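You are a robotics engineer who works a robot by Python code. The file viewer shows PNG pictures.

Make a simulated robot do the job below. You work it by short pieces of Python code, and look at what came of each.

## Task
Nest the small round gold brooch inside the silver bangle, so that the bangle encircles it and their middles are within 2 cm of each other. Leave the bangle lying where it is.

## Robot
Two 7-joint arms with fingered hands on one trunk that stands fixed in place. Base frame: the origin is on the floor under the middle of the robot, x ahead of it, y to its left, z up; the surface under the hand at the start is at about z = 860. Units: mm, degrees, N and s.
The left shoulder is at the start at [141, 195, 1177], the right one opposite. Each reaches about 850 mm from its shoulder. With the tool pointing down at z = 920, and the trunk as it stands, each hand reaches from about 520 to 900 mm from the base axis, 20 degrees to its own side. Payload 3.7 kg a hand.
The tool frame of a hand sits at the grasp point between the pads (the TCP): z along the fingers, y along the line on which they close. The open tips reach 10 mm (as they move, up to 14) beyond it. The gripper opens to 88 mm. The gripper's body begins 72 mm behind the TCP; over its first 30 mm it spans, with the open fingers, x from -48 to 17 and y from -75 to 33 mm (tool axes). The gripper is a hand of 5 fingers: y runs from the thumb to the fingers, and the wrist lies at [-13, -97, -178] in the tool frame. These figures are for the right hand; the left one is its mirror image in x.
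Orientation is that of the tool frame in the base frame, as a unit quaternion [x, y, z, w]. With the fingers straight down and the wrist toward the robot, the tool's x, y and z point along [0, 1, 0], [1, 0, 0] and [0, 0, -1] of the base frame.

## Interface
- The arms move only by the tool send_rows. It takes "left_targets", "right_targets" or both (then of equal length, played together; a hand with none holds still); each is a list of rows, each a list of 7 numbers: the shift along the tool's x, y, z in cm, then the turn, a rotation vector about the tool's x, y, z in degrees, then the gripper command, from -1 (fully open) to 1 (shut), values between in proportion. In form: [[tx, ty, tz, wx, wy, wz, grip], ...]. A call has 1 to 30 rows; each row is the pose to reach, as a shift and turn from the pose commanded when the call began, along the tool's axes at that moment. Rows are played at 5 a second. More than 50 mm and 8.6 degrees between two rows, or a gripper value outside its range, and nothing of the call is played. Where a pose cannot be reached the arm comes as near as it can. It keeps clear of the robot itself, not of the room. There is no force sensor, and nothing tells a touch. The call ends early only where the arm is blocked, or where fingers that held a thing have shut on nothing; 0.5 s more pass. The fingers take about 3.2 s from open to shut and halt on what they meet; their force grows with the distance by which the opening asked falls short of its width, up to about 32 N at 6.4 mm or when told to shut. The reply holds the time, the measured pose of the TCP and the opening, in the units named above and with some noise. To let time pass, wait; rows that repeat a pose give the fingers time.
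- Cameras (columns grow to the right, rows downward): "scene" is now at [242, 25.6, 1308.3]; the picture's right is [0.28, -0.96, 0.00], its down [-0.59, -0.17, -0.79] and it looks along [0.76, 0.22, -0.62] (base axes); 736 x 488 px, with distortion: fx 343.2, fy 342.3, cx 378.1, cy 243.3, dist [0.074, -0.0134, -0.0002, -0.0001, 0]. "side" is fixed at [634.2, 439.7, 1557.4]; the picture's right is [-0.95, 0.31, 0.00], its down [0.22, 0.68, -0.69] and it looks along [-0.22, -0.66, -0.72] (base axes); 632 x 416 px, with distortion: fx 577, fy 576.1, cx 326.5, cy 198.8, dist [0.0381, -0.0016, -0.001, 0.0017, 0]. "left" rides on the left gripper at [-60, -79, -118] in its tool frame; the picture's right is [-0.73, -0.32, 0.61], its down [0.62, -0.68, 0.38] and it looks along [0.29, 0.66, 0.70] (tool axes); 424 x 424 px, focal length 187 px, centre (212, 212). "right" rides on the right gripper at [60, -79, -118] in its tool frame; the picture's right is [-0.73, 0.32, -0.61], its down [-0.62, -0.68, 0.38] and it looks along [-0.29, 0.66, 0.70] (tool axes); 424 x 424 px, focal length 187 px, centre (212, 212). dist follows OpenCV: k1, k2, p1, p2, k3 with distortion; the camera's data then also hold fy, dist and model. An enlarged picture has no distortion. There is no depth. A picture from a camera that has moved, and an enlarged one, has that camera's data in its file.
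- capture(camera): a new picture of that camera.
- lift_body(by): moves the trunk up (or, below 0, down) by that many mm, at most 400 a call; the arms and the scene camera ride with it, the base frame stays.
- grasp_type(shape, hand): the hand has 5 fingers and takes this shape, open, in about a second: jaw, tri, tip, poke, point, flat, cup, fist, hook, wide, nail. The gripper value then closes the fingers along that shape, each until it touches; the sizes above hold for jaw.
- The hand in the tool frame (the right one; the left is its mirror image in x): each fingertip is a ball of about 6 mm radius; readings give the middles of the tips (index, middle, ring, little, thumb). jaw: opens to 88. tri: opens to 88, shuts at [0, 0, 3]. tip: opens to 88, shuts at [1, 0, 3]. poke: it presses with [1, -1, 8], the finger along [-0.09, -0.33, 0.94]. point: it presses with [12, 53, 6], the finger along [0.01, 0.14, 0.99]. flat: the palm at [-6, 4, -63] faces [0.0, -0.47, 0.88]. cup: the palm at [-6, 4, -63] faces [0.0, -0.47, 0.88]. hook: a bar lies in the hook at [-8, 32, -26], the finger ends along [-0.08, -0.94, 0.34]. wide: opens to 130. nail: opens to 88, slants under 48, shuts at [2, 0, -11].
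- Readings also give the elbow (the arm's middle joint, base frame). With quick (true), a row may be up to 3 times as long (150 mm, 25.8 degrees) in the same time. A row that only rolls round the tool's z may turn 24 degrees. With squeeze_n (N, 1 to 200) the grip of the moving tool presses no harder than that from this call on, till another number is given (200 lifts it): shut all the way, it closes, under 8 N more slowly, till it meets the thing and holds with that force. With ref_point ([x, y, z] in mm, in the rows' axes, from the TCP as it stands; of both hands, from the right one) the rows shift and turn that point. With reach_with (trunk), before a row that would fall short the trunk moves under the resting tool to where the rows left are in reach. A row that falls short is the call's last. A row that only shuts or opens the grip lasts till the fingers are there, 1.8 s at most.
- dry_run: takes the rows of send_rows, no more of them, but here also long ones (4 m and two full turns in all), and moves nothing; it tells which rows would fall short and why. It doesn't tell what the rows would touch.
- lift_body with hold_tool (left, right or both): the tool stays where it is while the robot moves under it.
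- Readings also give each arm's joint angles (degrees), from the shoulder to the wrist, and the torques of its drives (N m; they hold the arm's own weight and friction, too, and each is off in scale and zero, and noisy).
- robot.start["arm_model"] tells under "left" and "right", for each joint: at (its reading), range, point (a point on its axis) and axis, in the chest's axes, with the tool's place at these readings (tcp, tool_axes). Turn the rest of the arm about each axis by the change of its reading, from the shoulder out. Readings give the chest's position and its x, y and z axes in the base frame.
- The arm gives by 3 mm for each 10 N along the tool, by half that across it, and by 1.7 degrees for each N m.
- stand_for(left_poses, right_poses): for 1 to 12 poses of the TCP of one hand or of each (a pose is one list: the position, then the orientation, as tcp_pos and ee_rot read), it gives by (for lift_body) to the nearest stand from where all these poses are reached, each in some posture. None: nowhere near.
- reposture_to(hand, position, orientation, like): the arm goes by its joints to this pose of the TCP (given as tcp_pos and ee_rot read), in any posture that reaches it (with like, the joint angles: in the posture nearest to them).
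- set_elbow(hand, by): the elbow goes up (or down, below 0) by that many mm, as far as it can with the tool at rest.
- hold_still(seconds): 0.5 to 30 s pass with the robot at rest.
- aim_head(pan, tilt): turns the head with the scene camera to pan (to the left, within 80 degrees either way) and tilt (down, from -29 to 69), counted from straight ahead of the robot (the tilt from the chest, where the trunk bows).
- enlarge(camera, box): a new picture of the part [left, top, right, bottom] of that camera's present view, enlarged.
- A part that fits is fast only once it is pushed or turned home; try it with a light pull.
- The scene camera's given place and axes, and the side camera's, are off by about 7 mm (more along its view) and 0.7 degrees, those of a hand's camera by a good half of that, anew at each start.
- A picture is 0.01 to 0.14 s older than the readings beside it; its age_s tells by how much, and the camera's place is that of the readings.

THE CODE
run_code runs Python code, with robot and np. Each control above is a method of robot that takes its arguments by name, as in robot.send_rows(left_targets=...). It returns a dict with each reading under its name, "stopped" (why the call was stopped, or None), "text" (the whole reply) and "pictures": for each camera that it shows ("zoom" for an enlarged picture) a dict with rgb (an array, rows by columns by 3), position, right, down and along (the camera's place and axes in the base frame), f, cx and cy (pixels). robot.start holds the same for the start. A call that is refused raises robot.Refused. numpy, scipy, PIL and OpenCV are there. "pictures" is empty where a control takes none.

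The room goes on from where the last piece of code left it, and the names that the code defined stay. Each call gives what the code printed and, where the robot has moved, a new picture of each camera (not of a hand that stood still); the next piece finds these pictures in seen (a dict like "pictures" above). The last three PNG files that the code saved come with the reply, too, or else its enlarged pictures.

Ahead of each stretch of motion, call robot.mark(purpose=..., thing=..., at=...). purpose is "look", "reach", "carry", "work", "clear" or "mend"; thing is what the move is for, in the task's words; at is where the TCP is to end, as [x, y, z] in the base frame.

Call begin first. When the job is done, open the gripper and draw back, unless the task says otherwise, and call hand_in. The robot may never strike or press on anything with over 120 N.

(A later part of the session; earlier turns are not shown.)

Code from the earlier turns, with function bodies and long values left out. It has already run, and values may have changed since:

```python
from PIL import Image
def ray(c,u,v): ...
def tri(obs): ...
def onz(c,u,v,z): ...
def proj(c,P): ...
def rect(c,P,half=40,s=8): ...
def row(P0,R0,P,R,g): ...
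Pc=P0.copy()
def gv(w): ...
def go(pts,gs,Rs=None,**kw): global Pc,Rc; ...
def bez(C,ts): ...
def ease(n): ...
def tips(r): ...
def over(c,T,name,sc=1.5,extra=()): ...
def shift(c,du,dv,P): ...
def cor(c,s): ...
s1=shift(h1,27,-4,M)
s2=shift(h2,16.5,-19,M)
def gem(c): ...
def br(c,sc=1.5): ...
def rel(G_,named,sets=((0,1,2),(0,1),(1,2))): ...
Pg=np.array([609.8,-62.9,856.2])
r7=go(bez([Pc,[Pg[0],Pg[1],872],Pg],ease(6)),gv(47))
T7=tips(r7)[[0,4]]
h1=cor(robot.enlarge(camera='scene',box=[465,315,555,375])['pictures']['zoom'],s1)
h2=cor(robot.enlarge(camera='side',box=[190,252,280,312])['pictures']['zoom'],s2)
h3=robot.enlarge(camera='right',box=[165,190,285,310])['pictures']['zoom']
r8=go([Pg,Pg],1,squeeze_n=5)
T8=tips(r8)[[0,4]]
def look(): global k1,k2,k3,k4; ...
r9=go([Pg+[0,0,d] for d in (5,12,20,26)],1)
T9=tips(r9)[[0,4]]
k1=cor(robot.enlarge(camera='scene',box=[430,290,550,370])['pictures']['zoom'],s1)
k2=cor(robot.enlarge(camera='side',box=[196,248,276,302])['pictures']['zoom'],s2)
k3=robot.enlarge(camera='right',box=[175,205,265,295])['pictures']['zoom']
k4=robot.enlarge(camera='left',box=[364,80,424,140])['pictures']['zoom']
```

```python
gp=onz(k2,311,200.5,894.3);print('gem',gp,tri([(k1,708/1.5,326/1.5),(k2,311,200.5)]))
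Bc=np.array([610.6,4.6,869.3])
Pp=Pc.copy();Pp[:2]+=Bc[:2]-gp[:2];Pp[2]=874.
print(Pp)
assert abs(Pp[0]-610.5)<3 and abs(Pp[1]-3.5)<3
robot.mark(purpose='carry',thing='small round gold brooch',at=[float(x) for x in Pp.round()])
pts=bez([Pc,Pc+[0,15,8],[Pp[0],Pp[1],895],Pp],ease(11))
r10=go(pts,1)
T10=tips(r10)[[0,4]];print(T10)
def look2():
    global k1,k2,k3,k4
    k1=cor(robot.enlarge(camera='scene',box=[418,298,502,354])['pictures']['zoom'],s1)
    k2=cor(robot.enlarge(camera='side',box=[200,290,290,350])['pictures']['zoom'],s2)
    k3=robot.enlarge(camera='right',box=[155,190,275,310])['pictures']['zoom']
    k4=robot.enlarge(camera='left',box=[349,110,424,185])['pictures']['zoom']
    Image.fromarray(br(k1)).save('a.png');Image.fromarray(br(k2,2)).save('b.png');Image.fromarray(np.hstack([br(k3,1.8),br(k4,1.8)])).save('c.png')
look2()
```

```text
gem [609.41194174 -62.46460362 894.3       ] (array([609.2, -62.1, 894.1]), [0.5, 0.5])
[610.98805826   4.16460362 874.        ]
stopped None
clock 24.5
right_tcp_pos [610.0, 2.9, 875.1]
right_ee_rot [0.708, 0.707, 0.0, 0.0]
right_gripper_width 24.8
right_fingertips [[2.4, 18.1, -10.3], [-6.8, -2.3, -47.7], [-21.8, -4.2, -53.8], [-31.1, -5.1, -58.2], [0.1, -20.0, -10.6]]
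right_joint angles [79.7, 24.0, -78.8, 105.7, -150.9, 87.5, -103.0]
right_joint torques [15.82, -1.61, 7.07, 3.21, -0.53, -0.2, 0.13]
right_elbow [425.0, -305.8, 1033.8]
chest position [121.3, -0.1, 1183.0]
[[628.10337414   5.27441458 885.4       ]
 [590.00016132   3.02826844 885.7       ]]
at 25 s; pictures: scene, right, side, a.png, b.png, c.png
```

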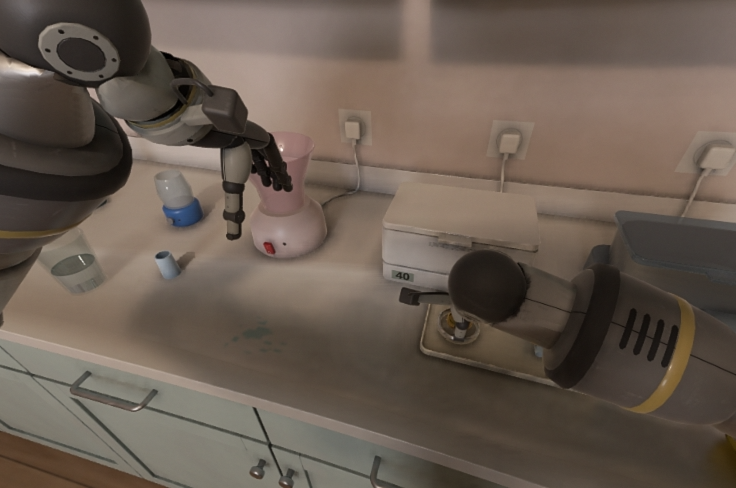

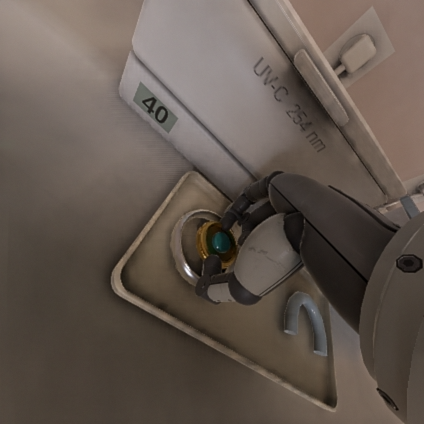

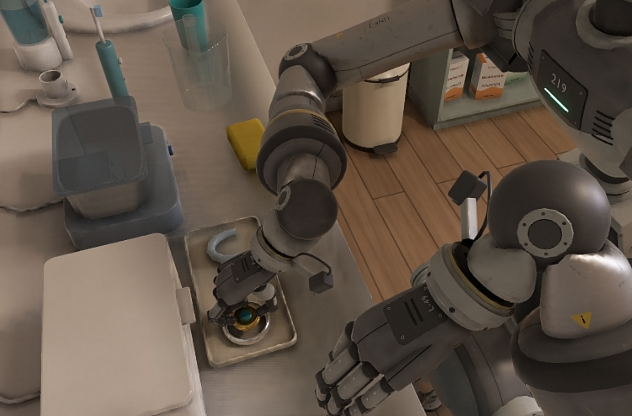

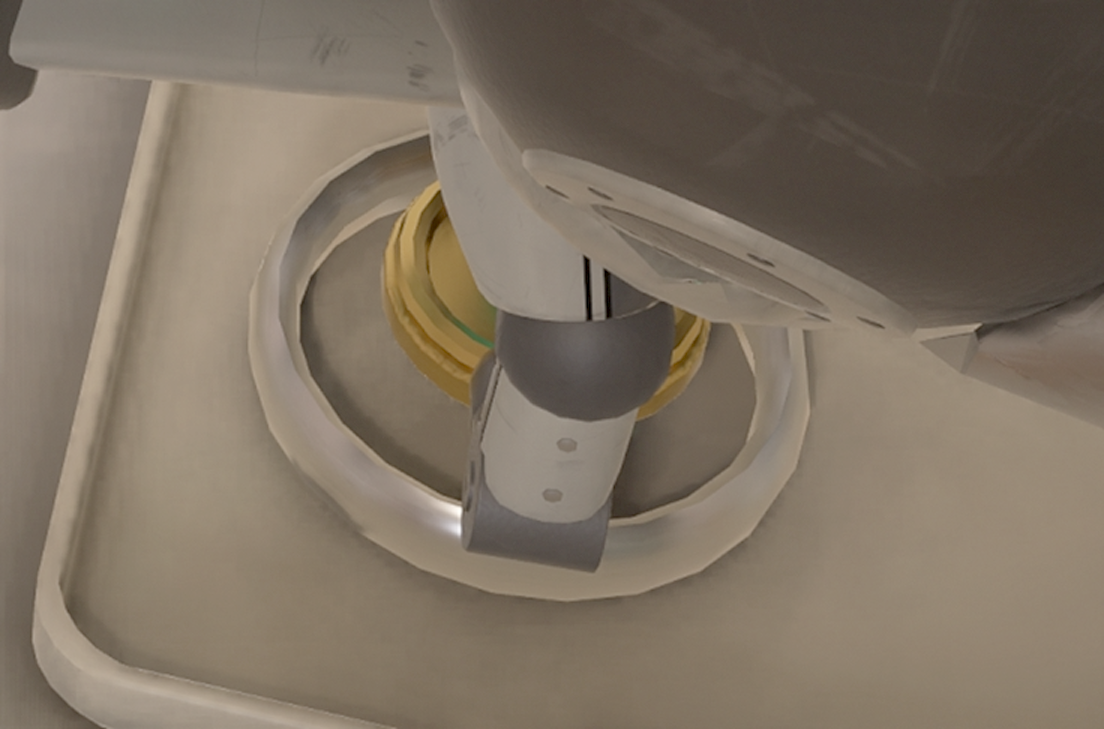

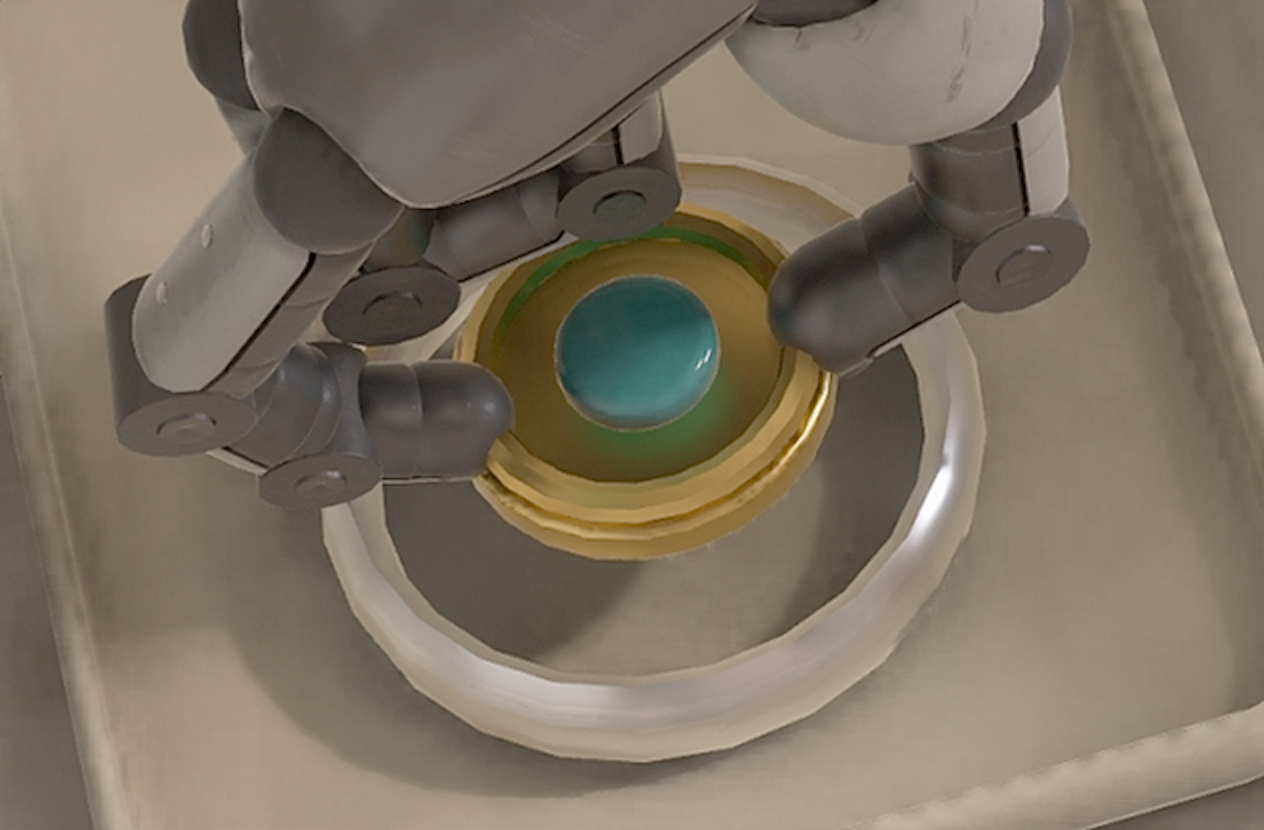

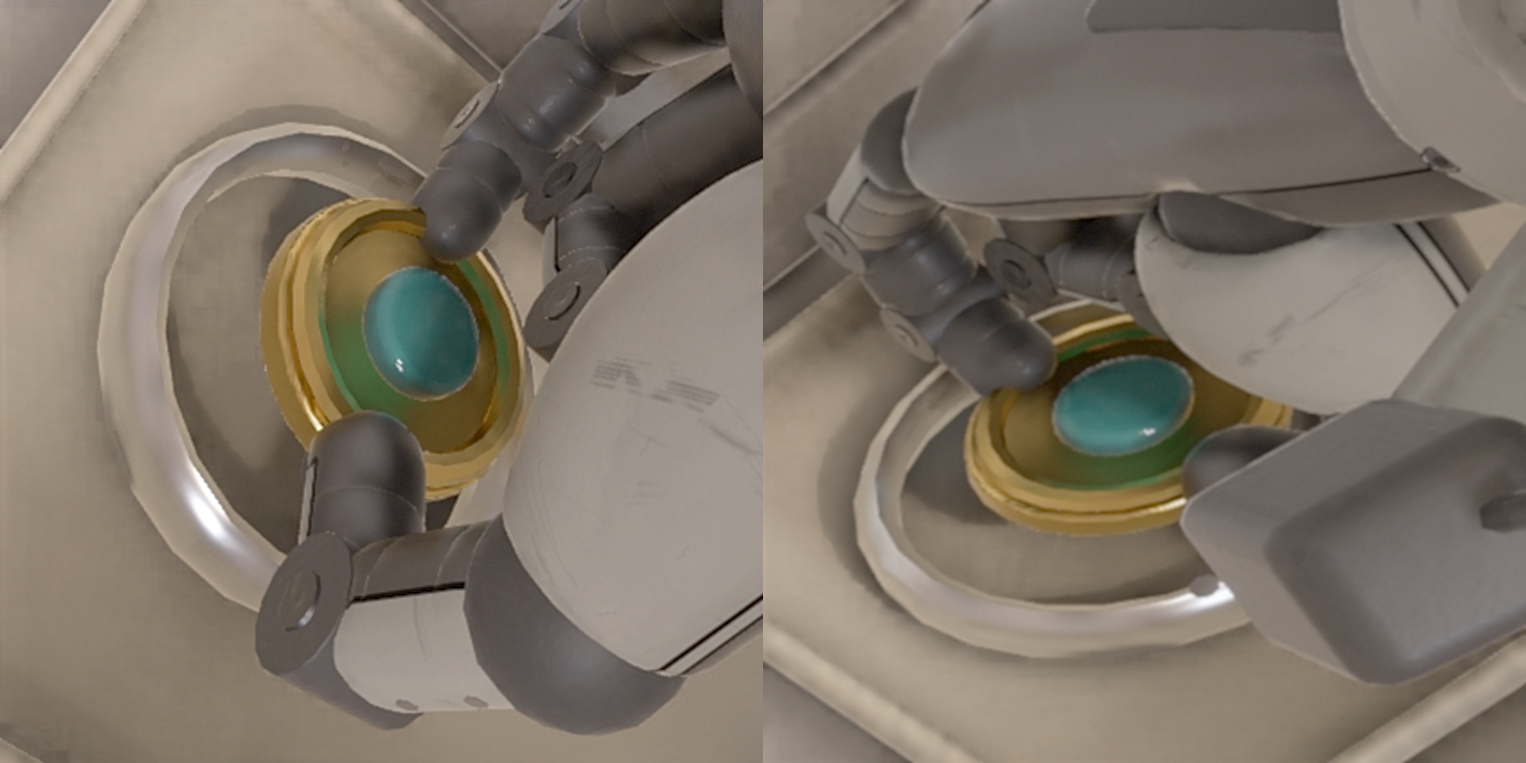

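```python
print('bangle px',proj(k1,Bc)*1.5,proj(k2,Bc)*2)
print('bangle',tri([(k1,529/1.5,363/1.5),(k2,654/2,458/2)]))
print('gem',tri([(k1,549/1.5,272/1.5),(k2,637/2,352/2)]),[onz(k2,637/2,352/2,z).round(1) for z in (886,887,888)])
```

```text
bangle px [537.37523053 354.86374018] [654.88530874 459.64964999]
bangle (array([610.3,   4.8, 868.7]), [0.8, 0.8])
gem (array([609.8,   4.6, 886.7]), [1.2, 1.2]) [array([610.3,   2.9, 886. ]), array([610.4,   3.6, 887. ]), array([610.4,   4.2, 888. ])]
at 25 s; pictures: none, as the robot has not moved
```

```python
Pr=Pp+[0,0.6,-4.2]
robot.mark(purpose='carry',thing='small round gold brooch',at=[float(x) for x in Pr.round()])
r11=go(bez([Pc,Pr],[0.6,1]),1)
robot.mark(purpose='clear',thing='small round gold brooch',at=[float(x) for x in Pr.round()])
r12=go([Pr],gv(40))
look2()
```

```text
stopped None
clock 25.4
right_tcp_pos [609.3, 4.3, 870.9]
right_ee_rot [0.708, 0.706, 0.001, 0.0]
right_gripper_width 24.9
right_fingertips [[2.2, 18.0, -11.4], [-6.8, -2.3, -47.7], [-21.8, -4.2, -53.8], [-31.1, -5.1, -58.2], [0.1, -20.0, -10.6]]
right_joint angles [79.4, 23.9, -79.1, 105.6, -151.4, 87.2, -102.7]
right_joint torques [15.21, -1.08, 6.2, 2.94, 0.11, -0.01, 0.01]
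right_elbow [418.8, -303.0, 1031.5]
chest position [121.0, -0.1, 1183.1]
stopped None
clock 26.9
right_tcp_pos [609.1, 4.3, 871.2]
right_ee_rot [0.708, 0.707, 0.001, -0.001]
right_gripper_width 43.6
right_fingertips [[0.2, 26.5, -11.5], [-6.8, -3.1, -40.1], [-21.0, -5.8, -47.2], [-30.1, -6.9, -52.7], [0.5, -28.7, -11.2]]
right_joint angles [79.5, 23.9, -79.0, 105.6, -151.2, 87.2, -102.8]
right_joint torques [15.1, -0.62, 6.22, 2.68, -0.19, -0.1, 0.05]
right_elbow [421.3, -300.9, 1032.0]
chest position [121.0, -0.1, 1183.0]
at 27 s; pictures: scene, right, side, a.png, b.png, c.png
```

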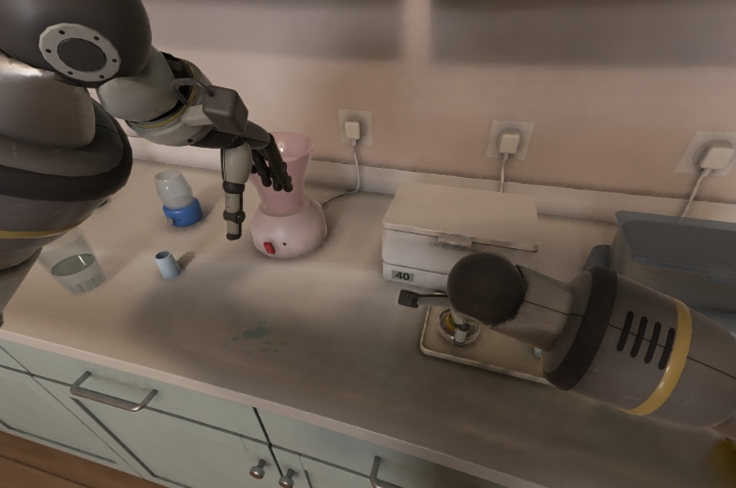

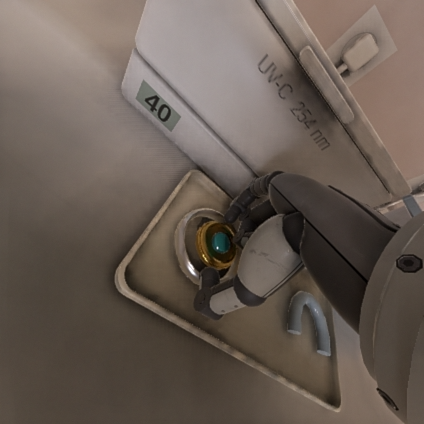

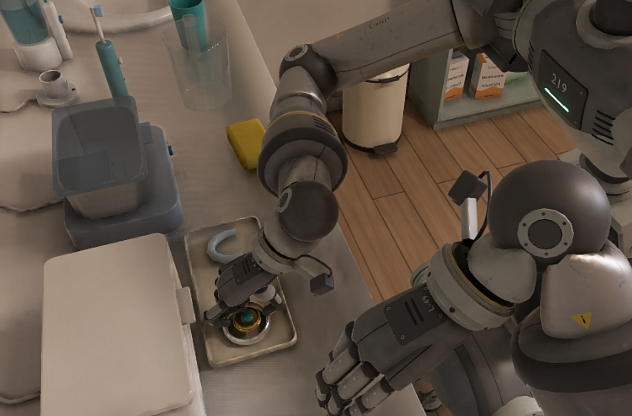

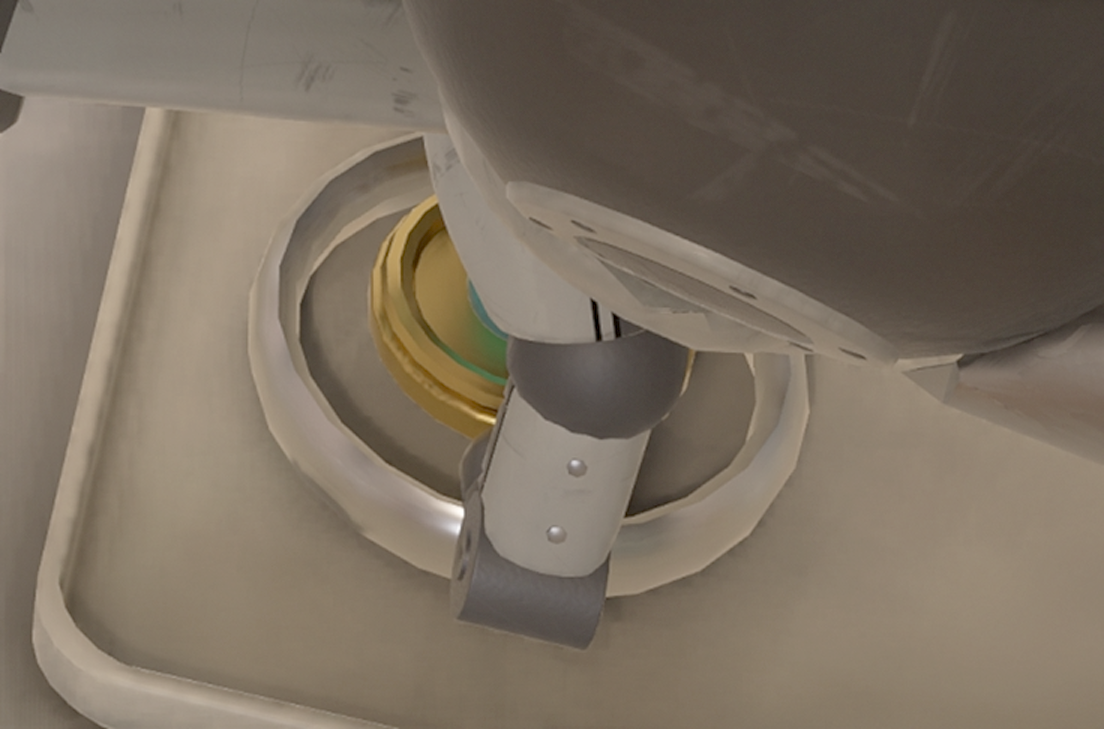

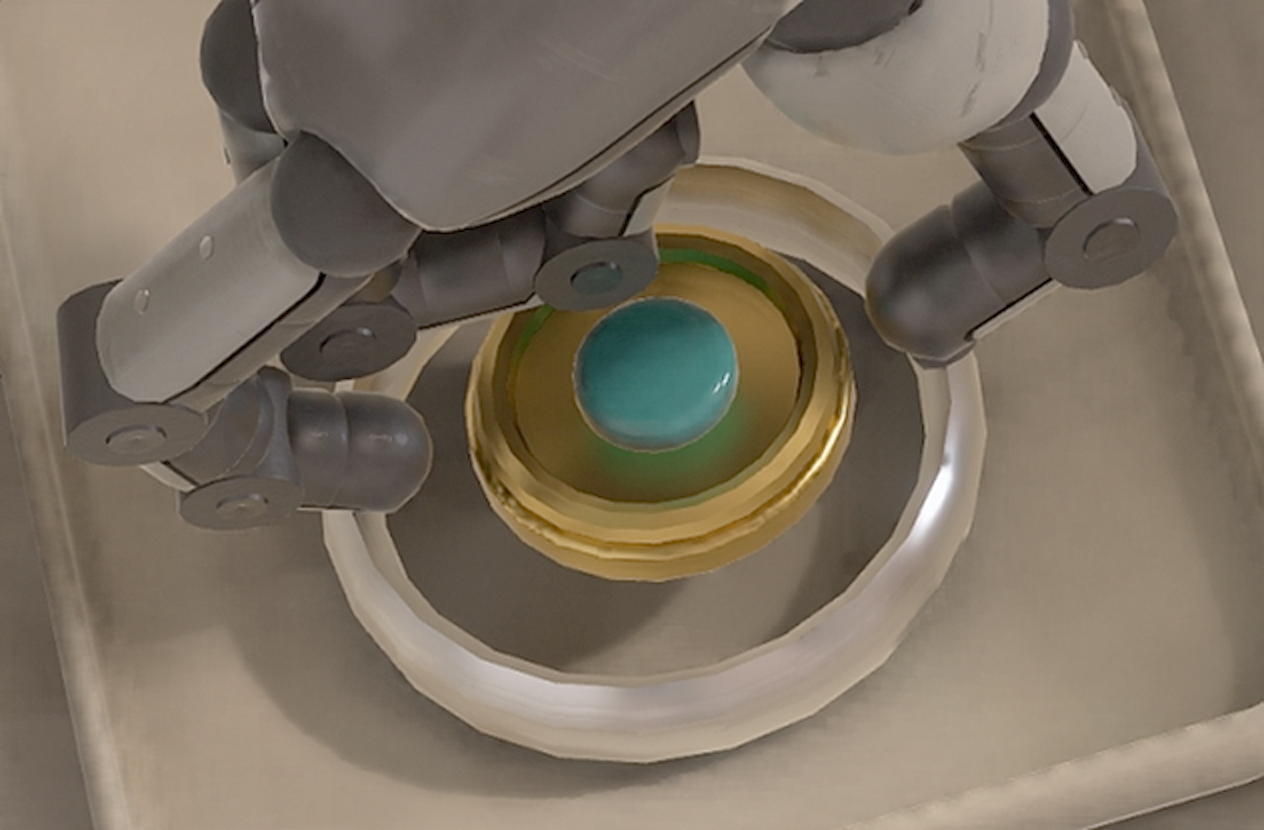

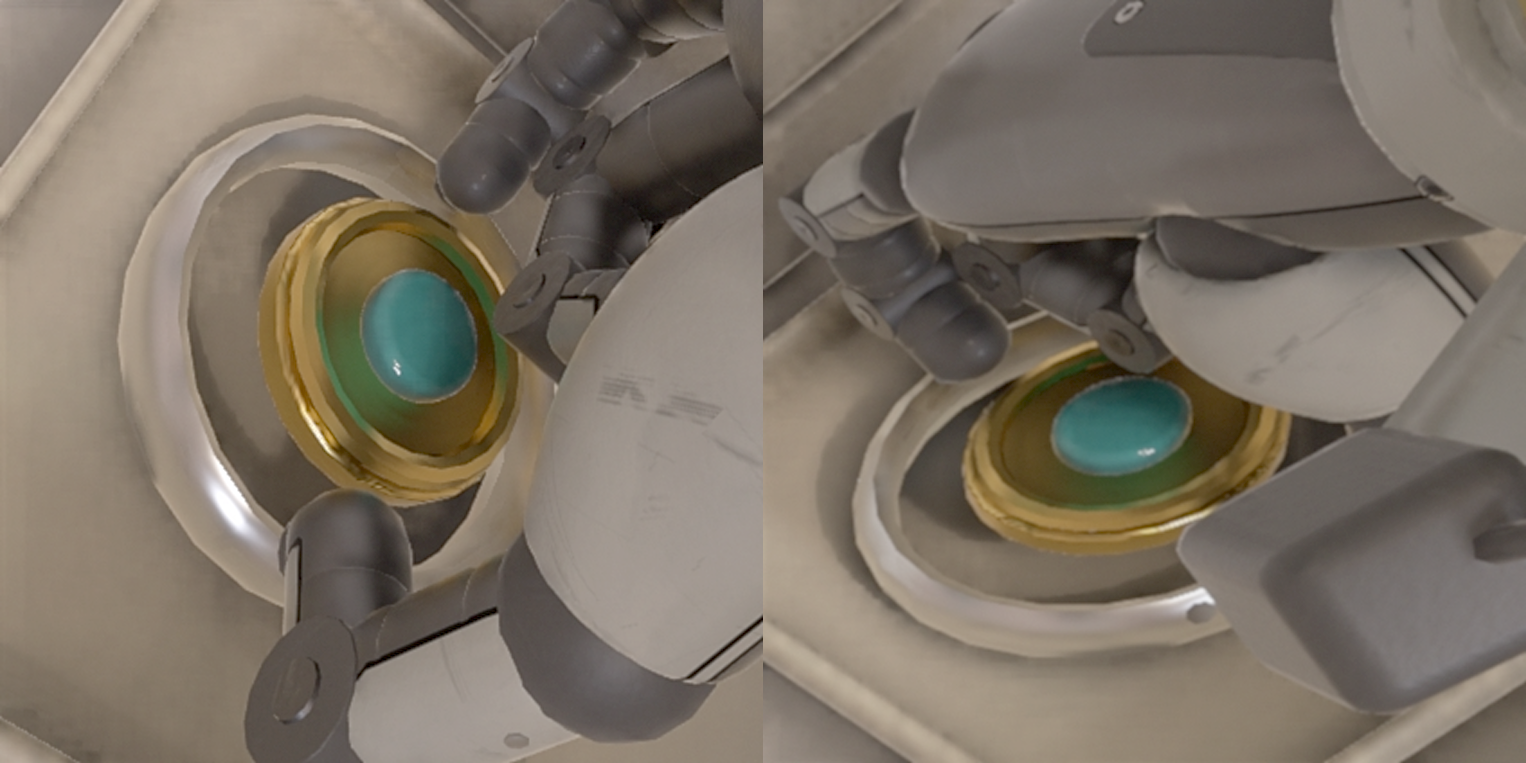

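```python
import time
time.sleep(1.0)
look2()
print(gem(k2),gem(k3),gem(k4))
print('gem',tri([(k2,*gem(k2)),(k3,*gem(k3))]),tri([(k2,*gem(k2)),(k4,*gem(k4))]))
print('bangle',tri([(k2,654/2,458/2),(k4,(1113-763)/1.8,480/1.8)]))
```

```text
(328.4382629394531, 185.73199462890625) (232.5637664794922, 185.93746948242188) (198.5093994140625, 236.4906768798828)
gem (array([608.9,   4.1, 884.2]), [0.3, 0.3]) (array([609.2,   7.9, 890.2]), [0.4, 0.4])
bangle (array([610.9,   6.9, 873.7]), [0.3, 0.3])
at 27 s; pictures: a.png, b.png, c.png
```

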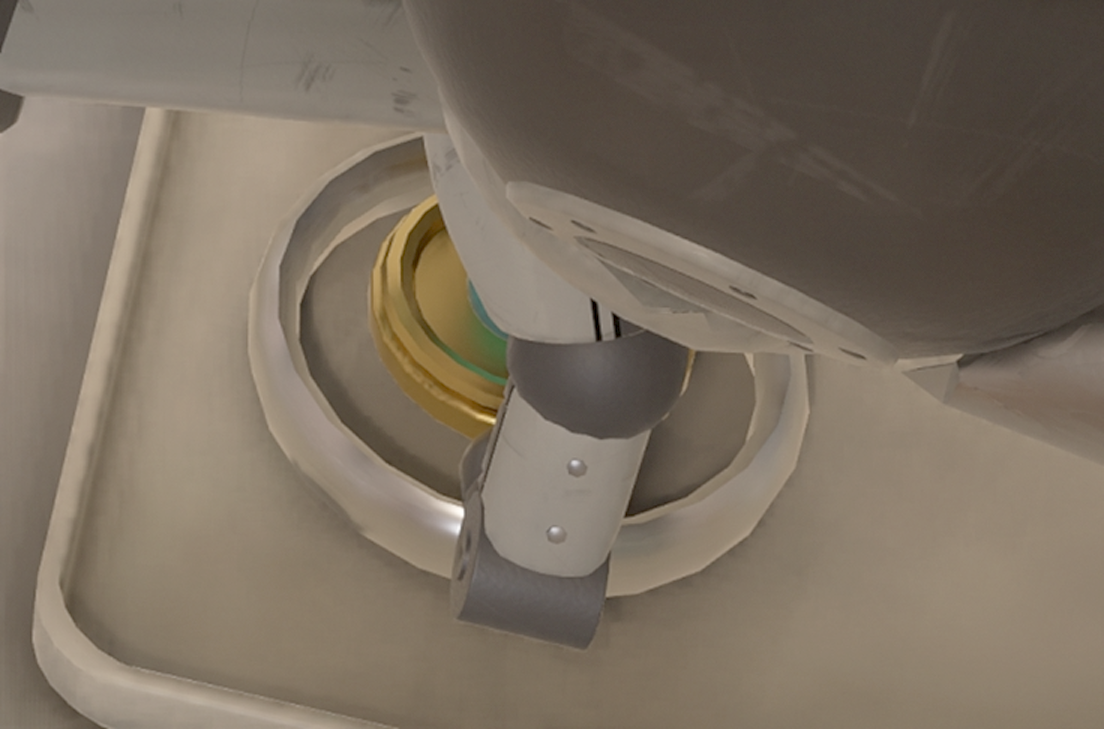

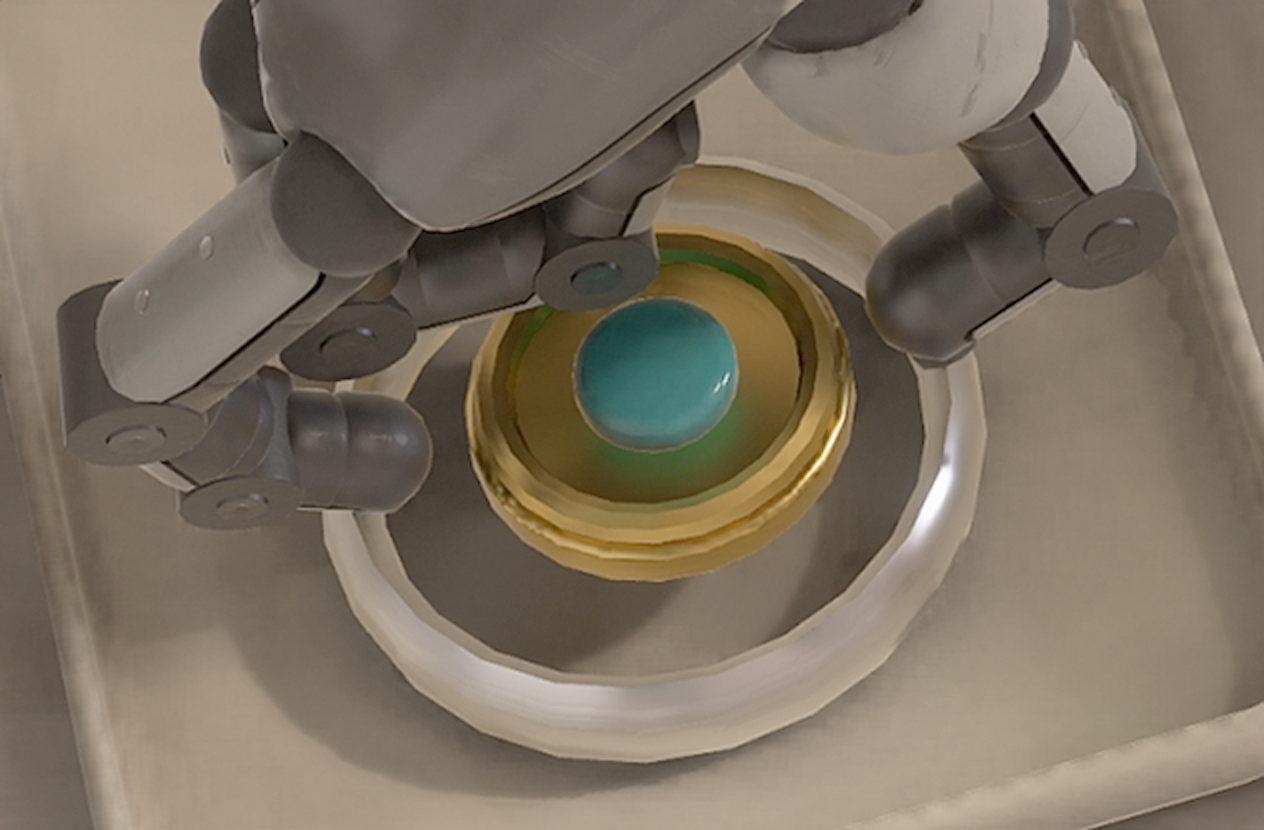

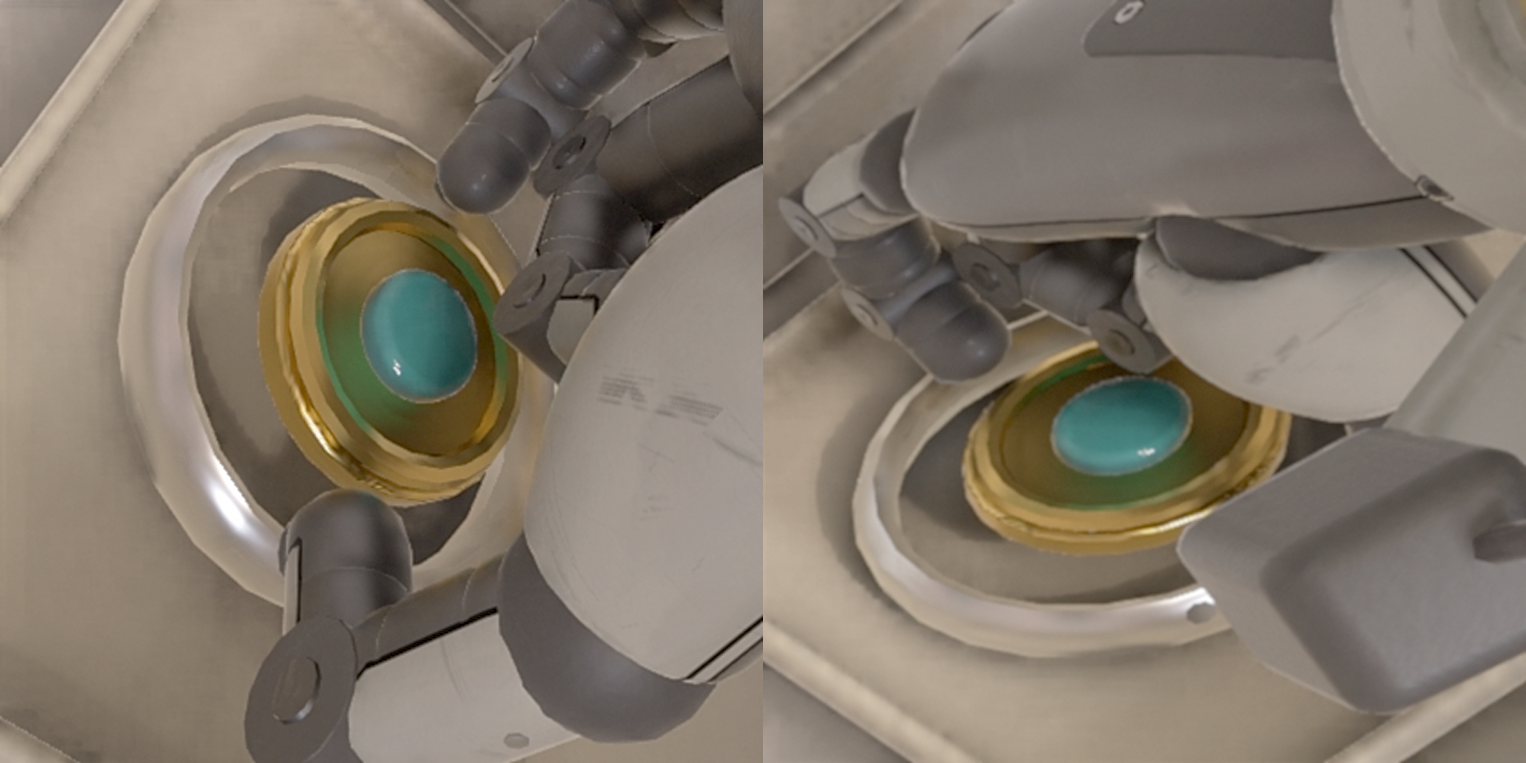

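```python
Pu=Pr+[-1,0,20]
robot.mark(purpose='clear',thing='small round gold brooch',at=[float(x) for x in Pu.round()])
r13=go(bez([Pc,Pu],ease(4)),gv(45))
look2()
print(gem(k2),gem(k3))
print('gem',tri([(k2,*gem(k2)),(k3,*gem(k3))]))
```

```text
stopped None
clock 28.0
right_tcp_pos [608.9, 4.4, 890.6]
right_ee_rot [0.708, 0.707, 0.0, 0.0]
right_gripper_width 44.8
right_fingertips [[-0.3, 27.8, -10.6], [-6.8, -3.1, -40.1], [-20.4, -6.1, -45.7], [-31.1, -6.4, -52.0], [0.5, -28.7, -11.2]]
right_joint angles [81.1, 23.9, -78.1, 106.9, -149.4, 89.2, -103.0]
right_joint torques [16.43, -1.43, 7.32, 3.1, -0.36, -0.11, 0.1]
right_elbow [426.1, -304.0, 1041.0]
chest position [121.3, -0.1, 1183.0]
(328.5229797363281, 185.4278564453125) (185.2771759033203, 207.4822235107422)
gem (array([608.9,   2.8, 883.1]), [0.8, 0.8])
at 28 s; pictures: scene, right, side, a.png, b.png, c.png
```

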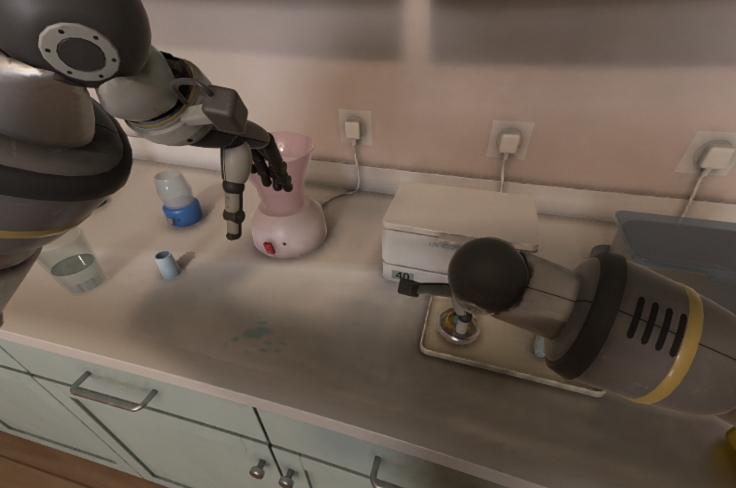

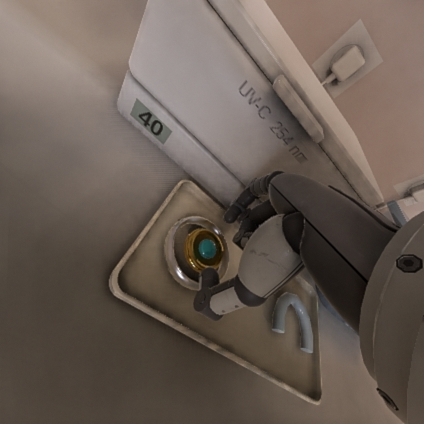

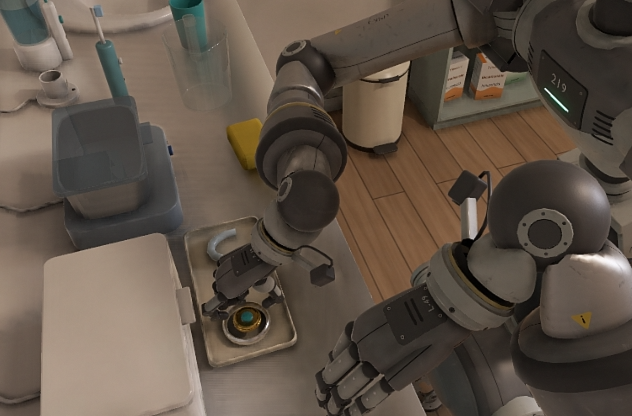

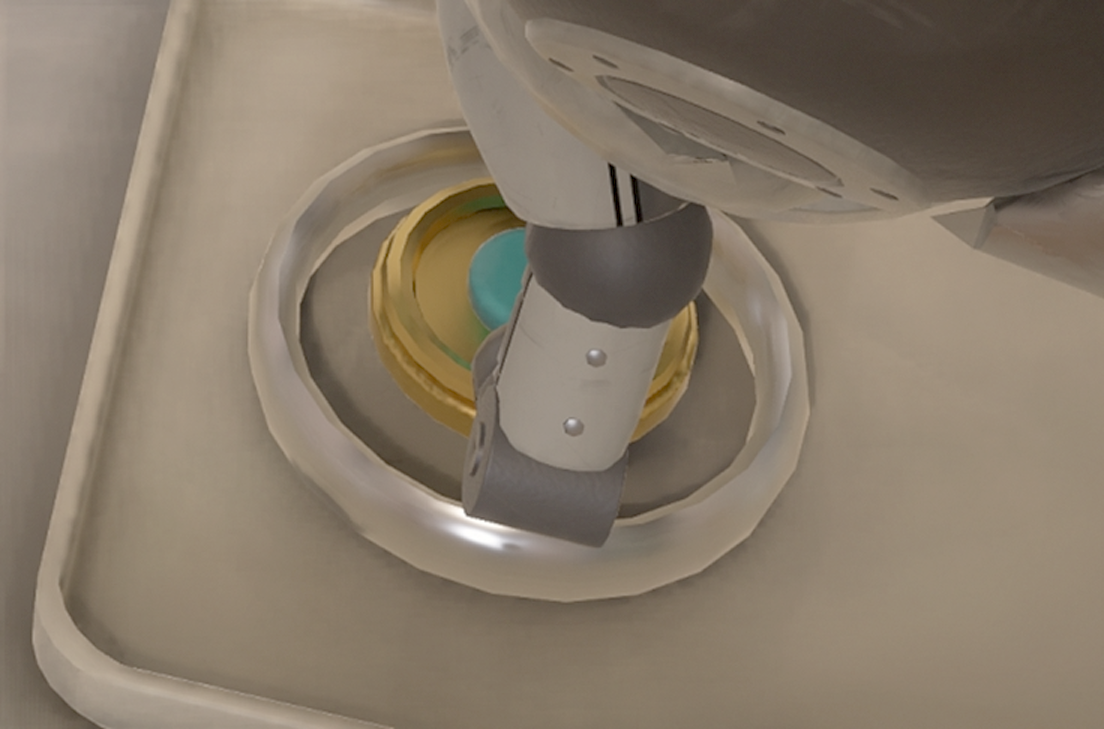

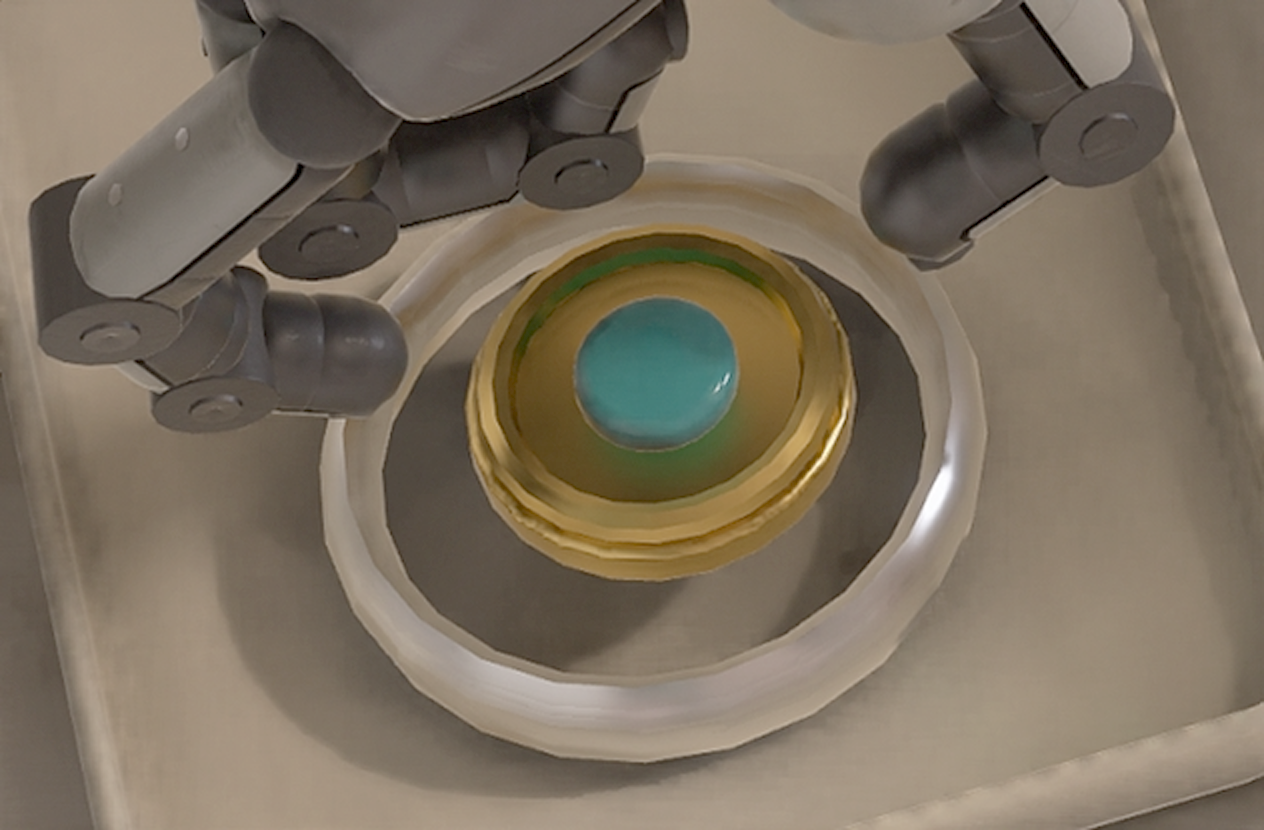

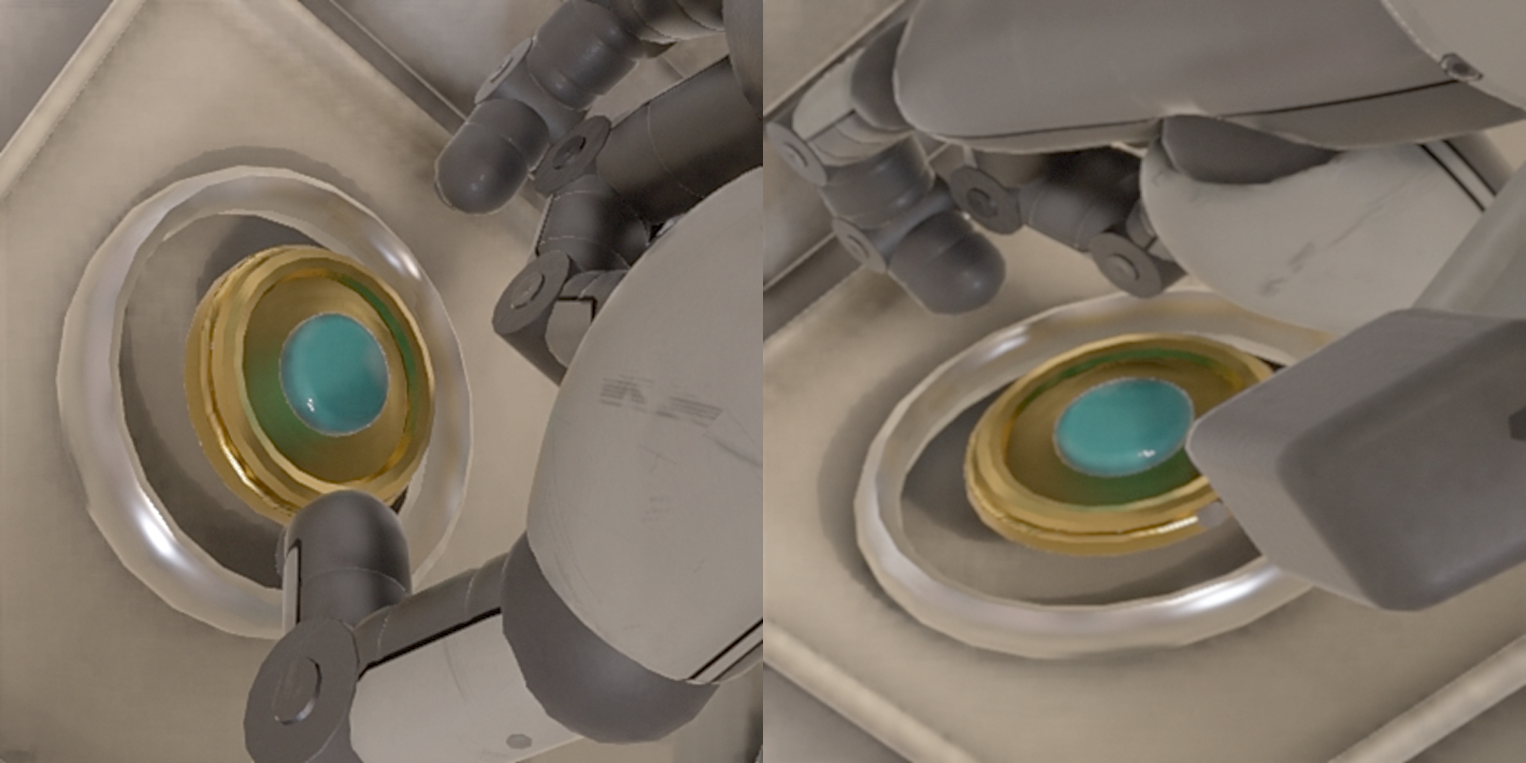

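```python
Pq=np.array([610.3,3.2,875.5])
robot.mark(purpose='work',thing='small round gold brooch',at=[float(x) for x in Pq.round()])
pts=bez([Pc,Pq],[0.04,0.1,0.18,0.3,0.45,0.62,0.78,0.91,1])
r14=go(pts,[gv(w) for w in (37,29,21,14,14,14,14,14,14)],squeeze_n=10)
look2()
print(tips(r14)[[0,4]])
print(gem(k2),gem(k3))
```

```text
stopped None
clock 31.1
right_tcp_pos [608.5, 3.3, 879.9]
right_ee_rot [0.708, 0.707, 0.002, -0.001]
right_gripper_width 16.5
right_fingertips [[2.8, 12.8, -9.9], [-6.9, -2.7, -38.5], [-20.4, -6.1, -45.7], [-31.1, -6.4, -52.0], [2.5, -13.9, -12.0]]
right_joint angles [80.2, 24.1, -78.8, 106.1, -150.5, 87.7, -102.8]
right_joint torques [13.96, -0.59, 5.51, 2.13, 0.01, -0.02, 0.04]
right_elbow [422.5, -303.0, 1038.0]
chest position [121.0, -1.1, 1183.6]
[[621.28990109   6.03987322 889.82983005]
 [594.58655683   5.76879209 891.8908784 ]]
(326.8434143066406, 186.91993713378906) (209.43399047851562, 185.21534729003906)
at 31 s; pictures: scene, right, side, a.png, b.png, c.png
```

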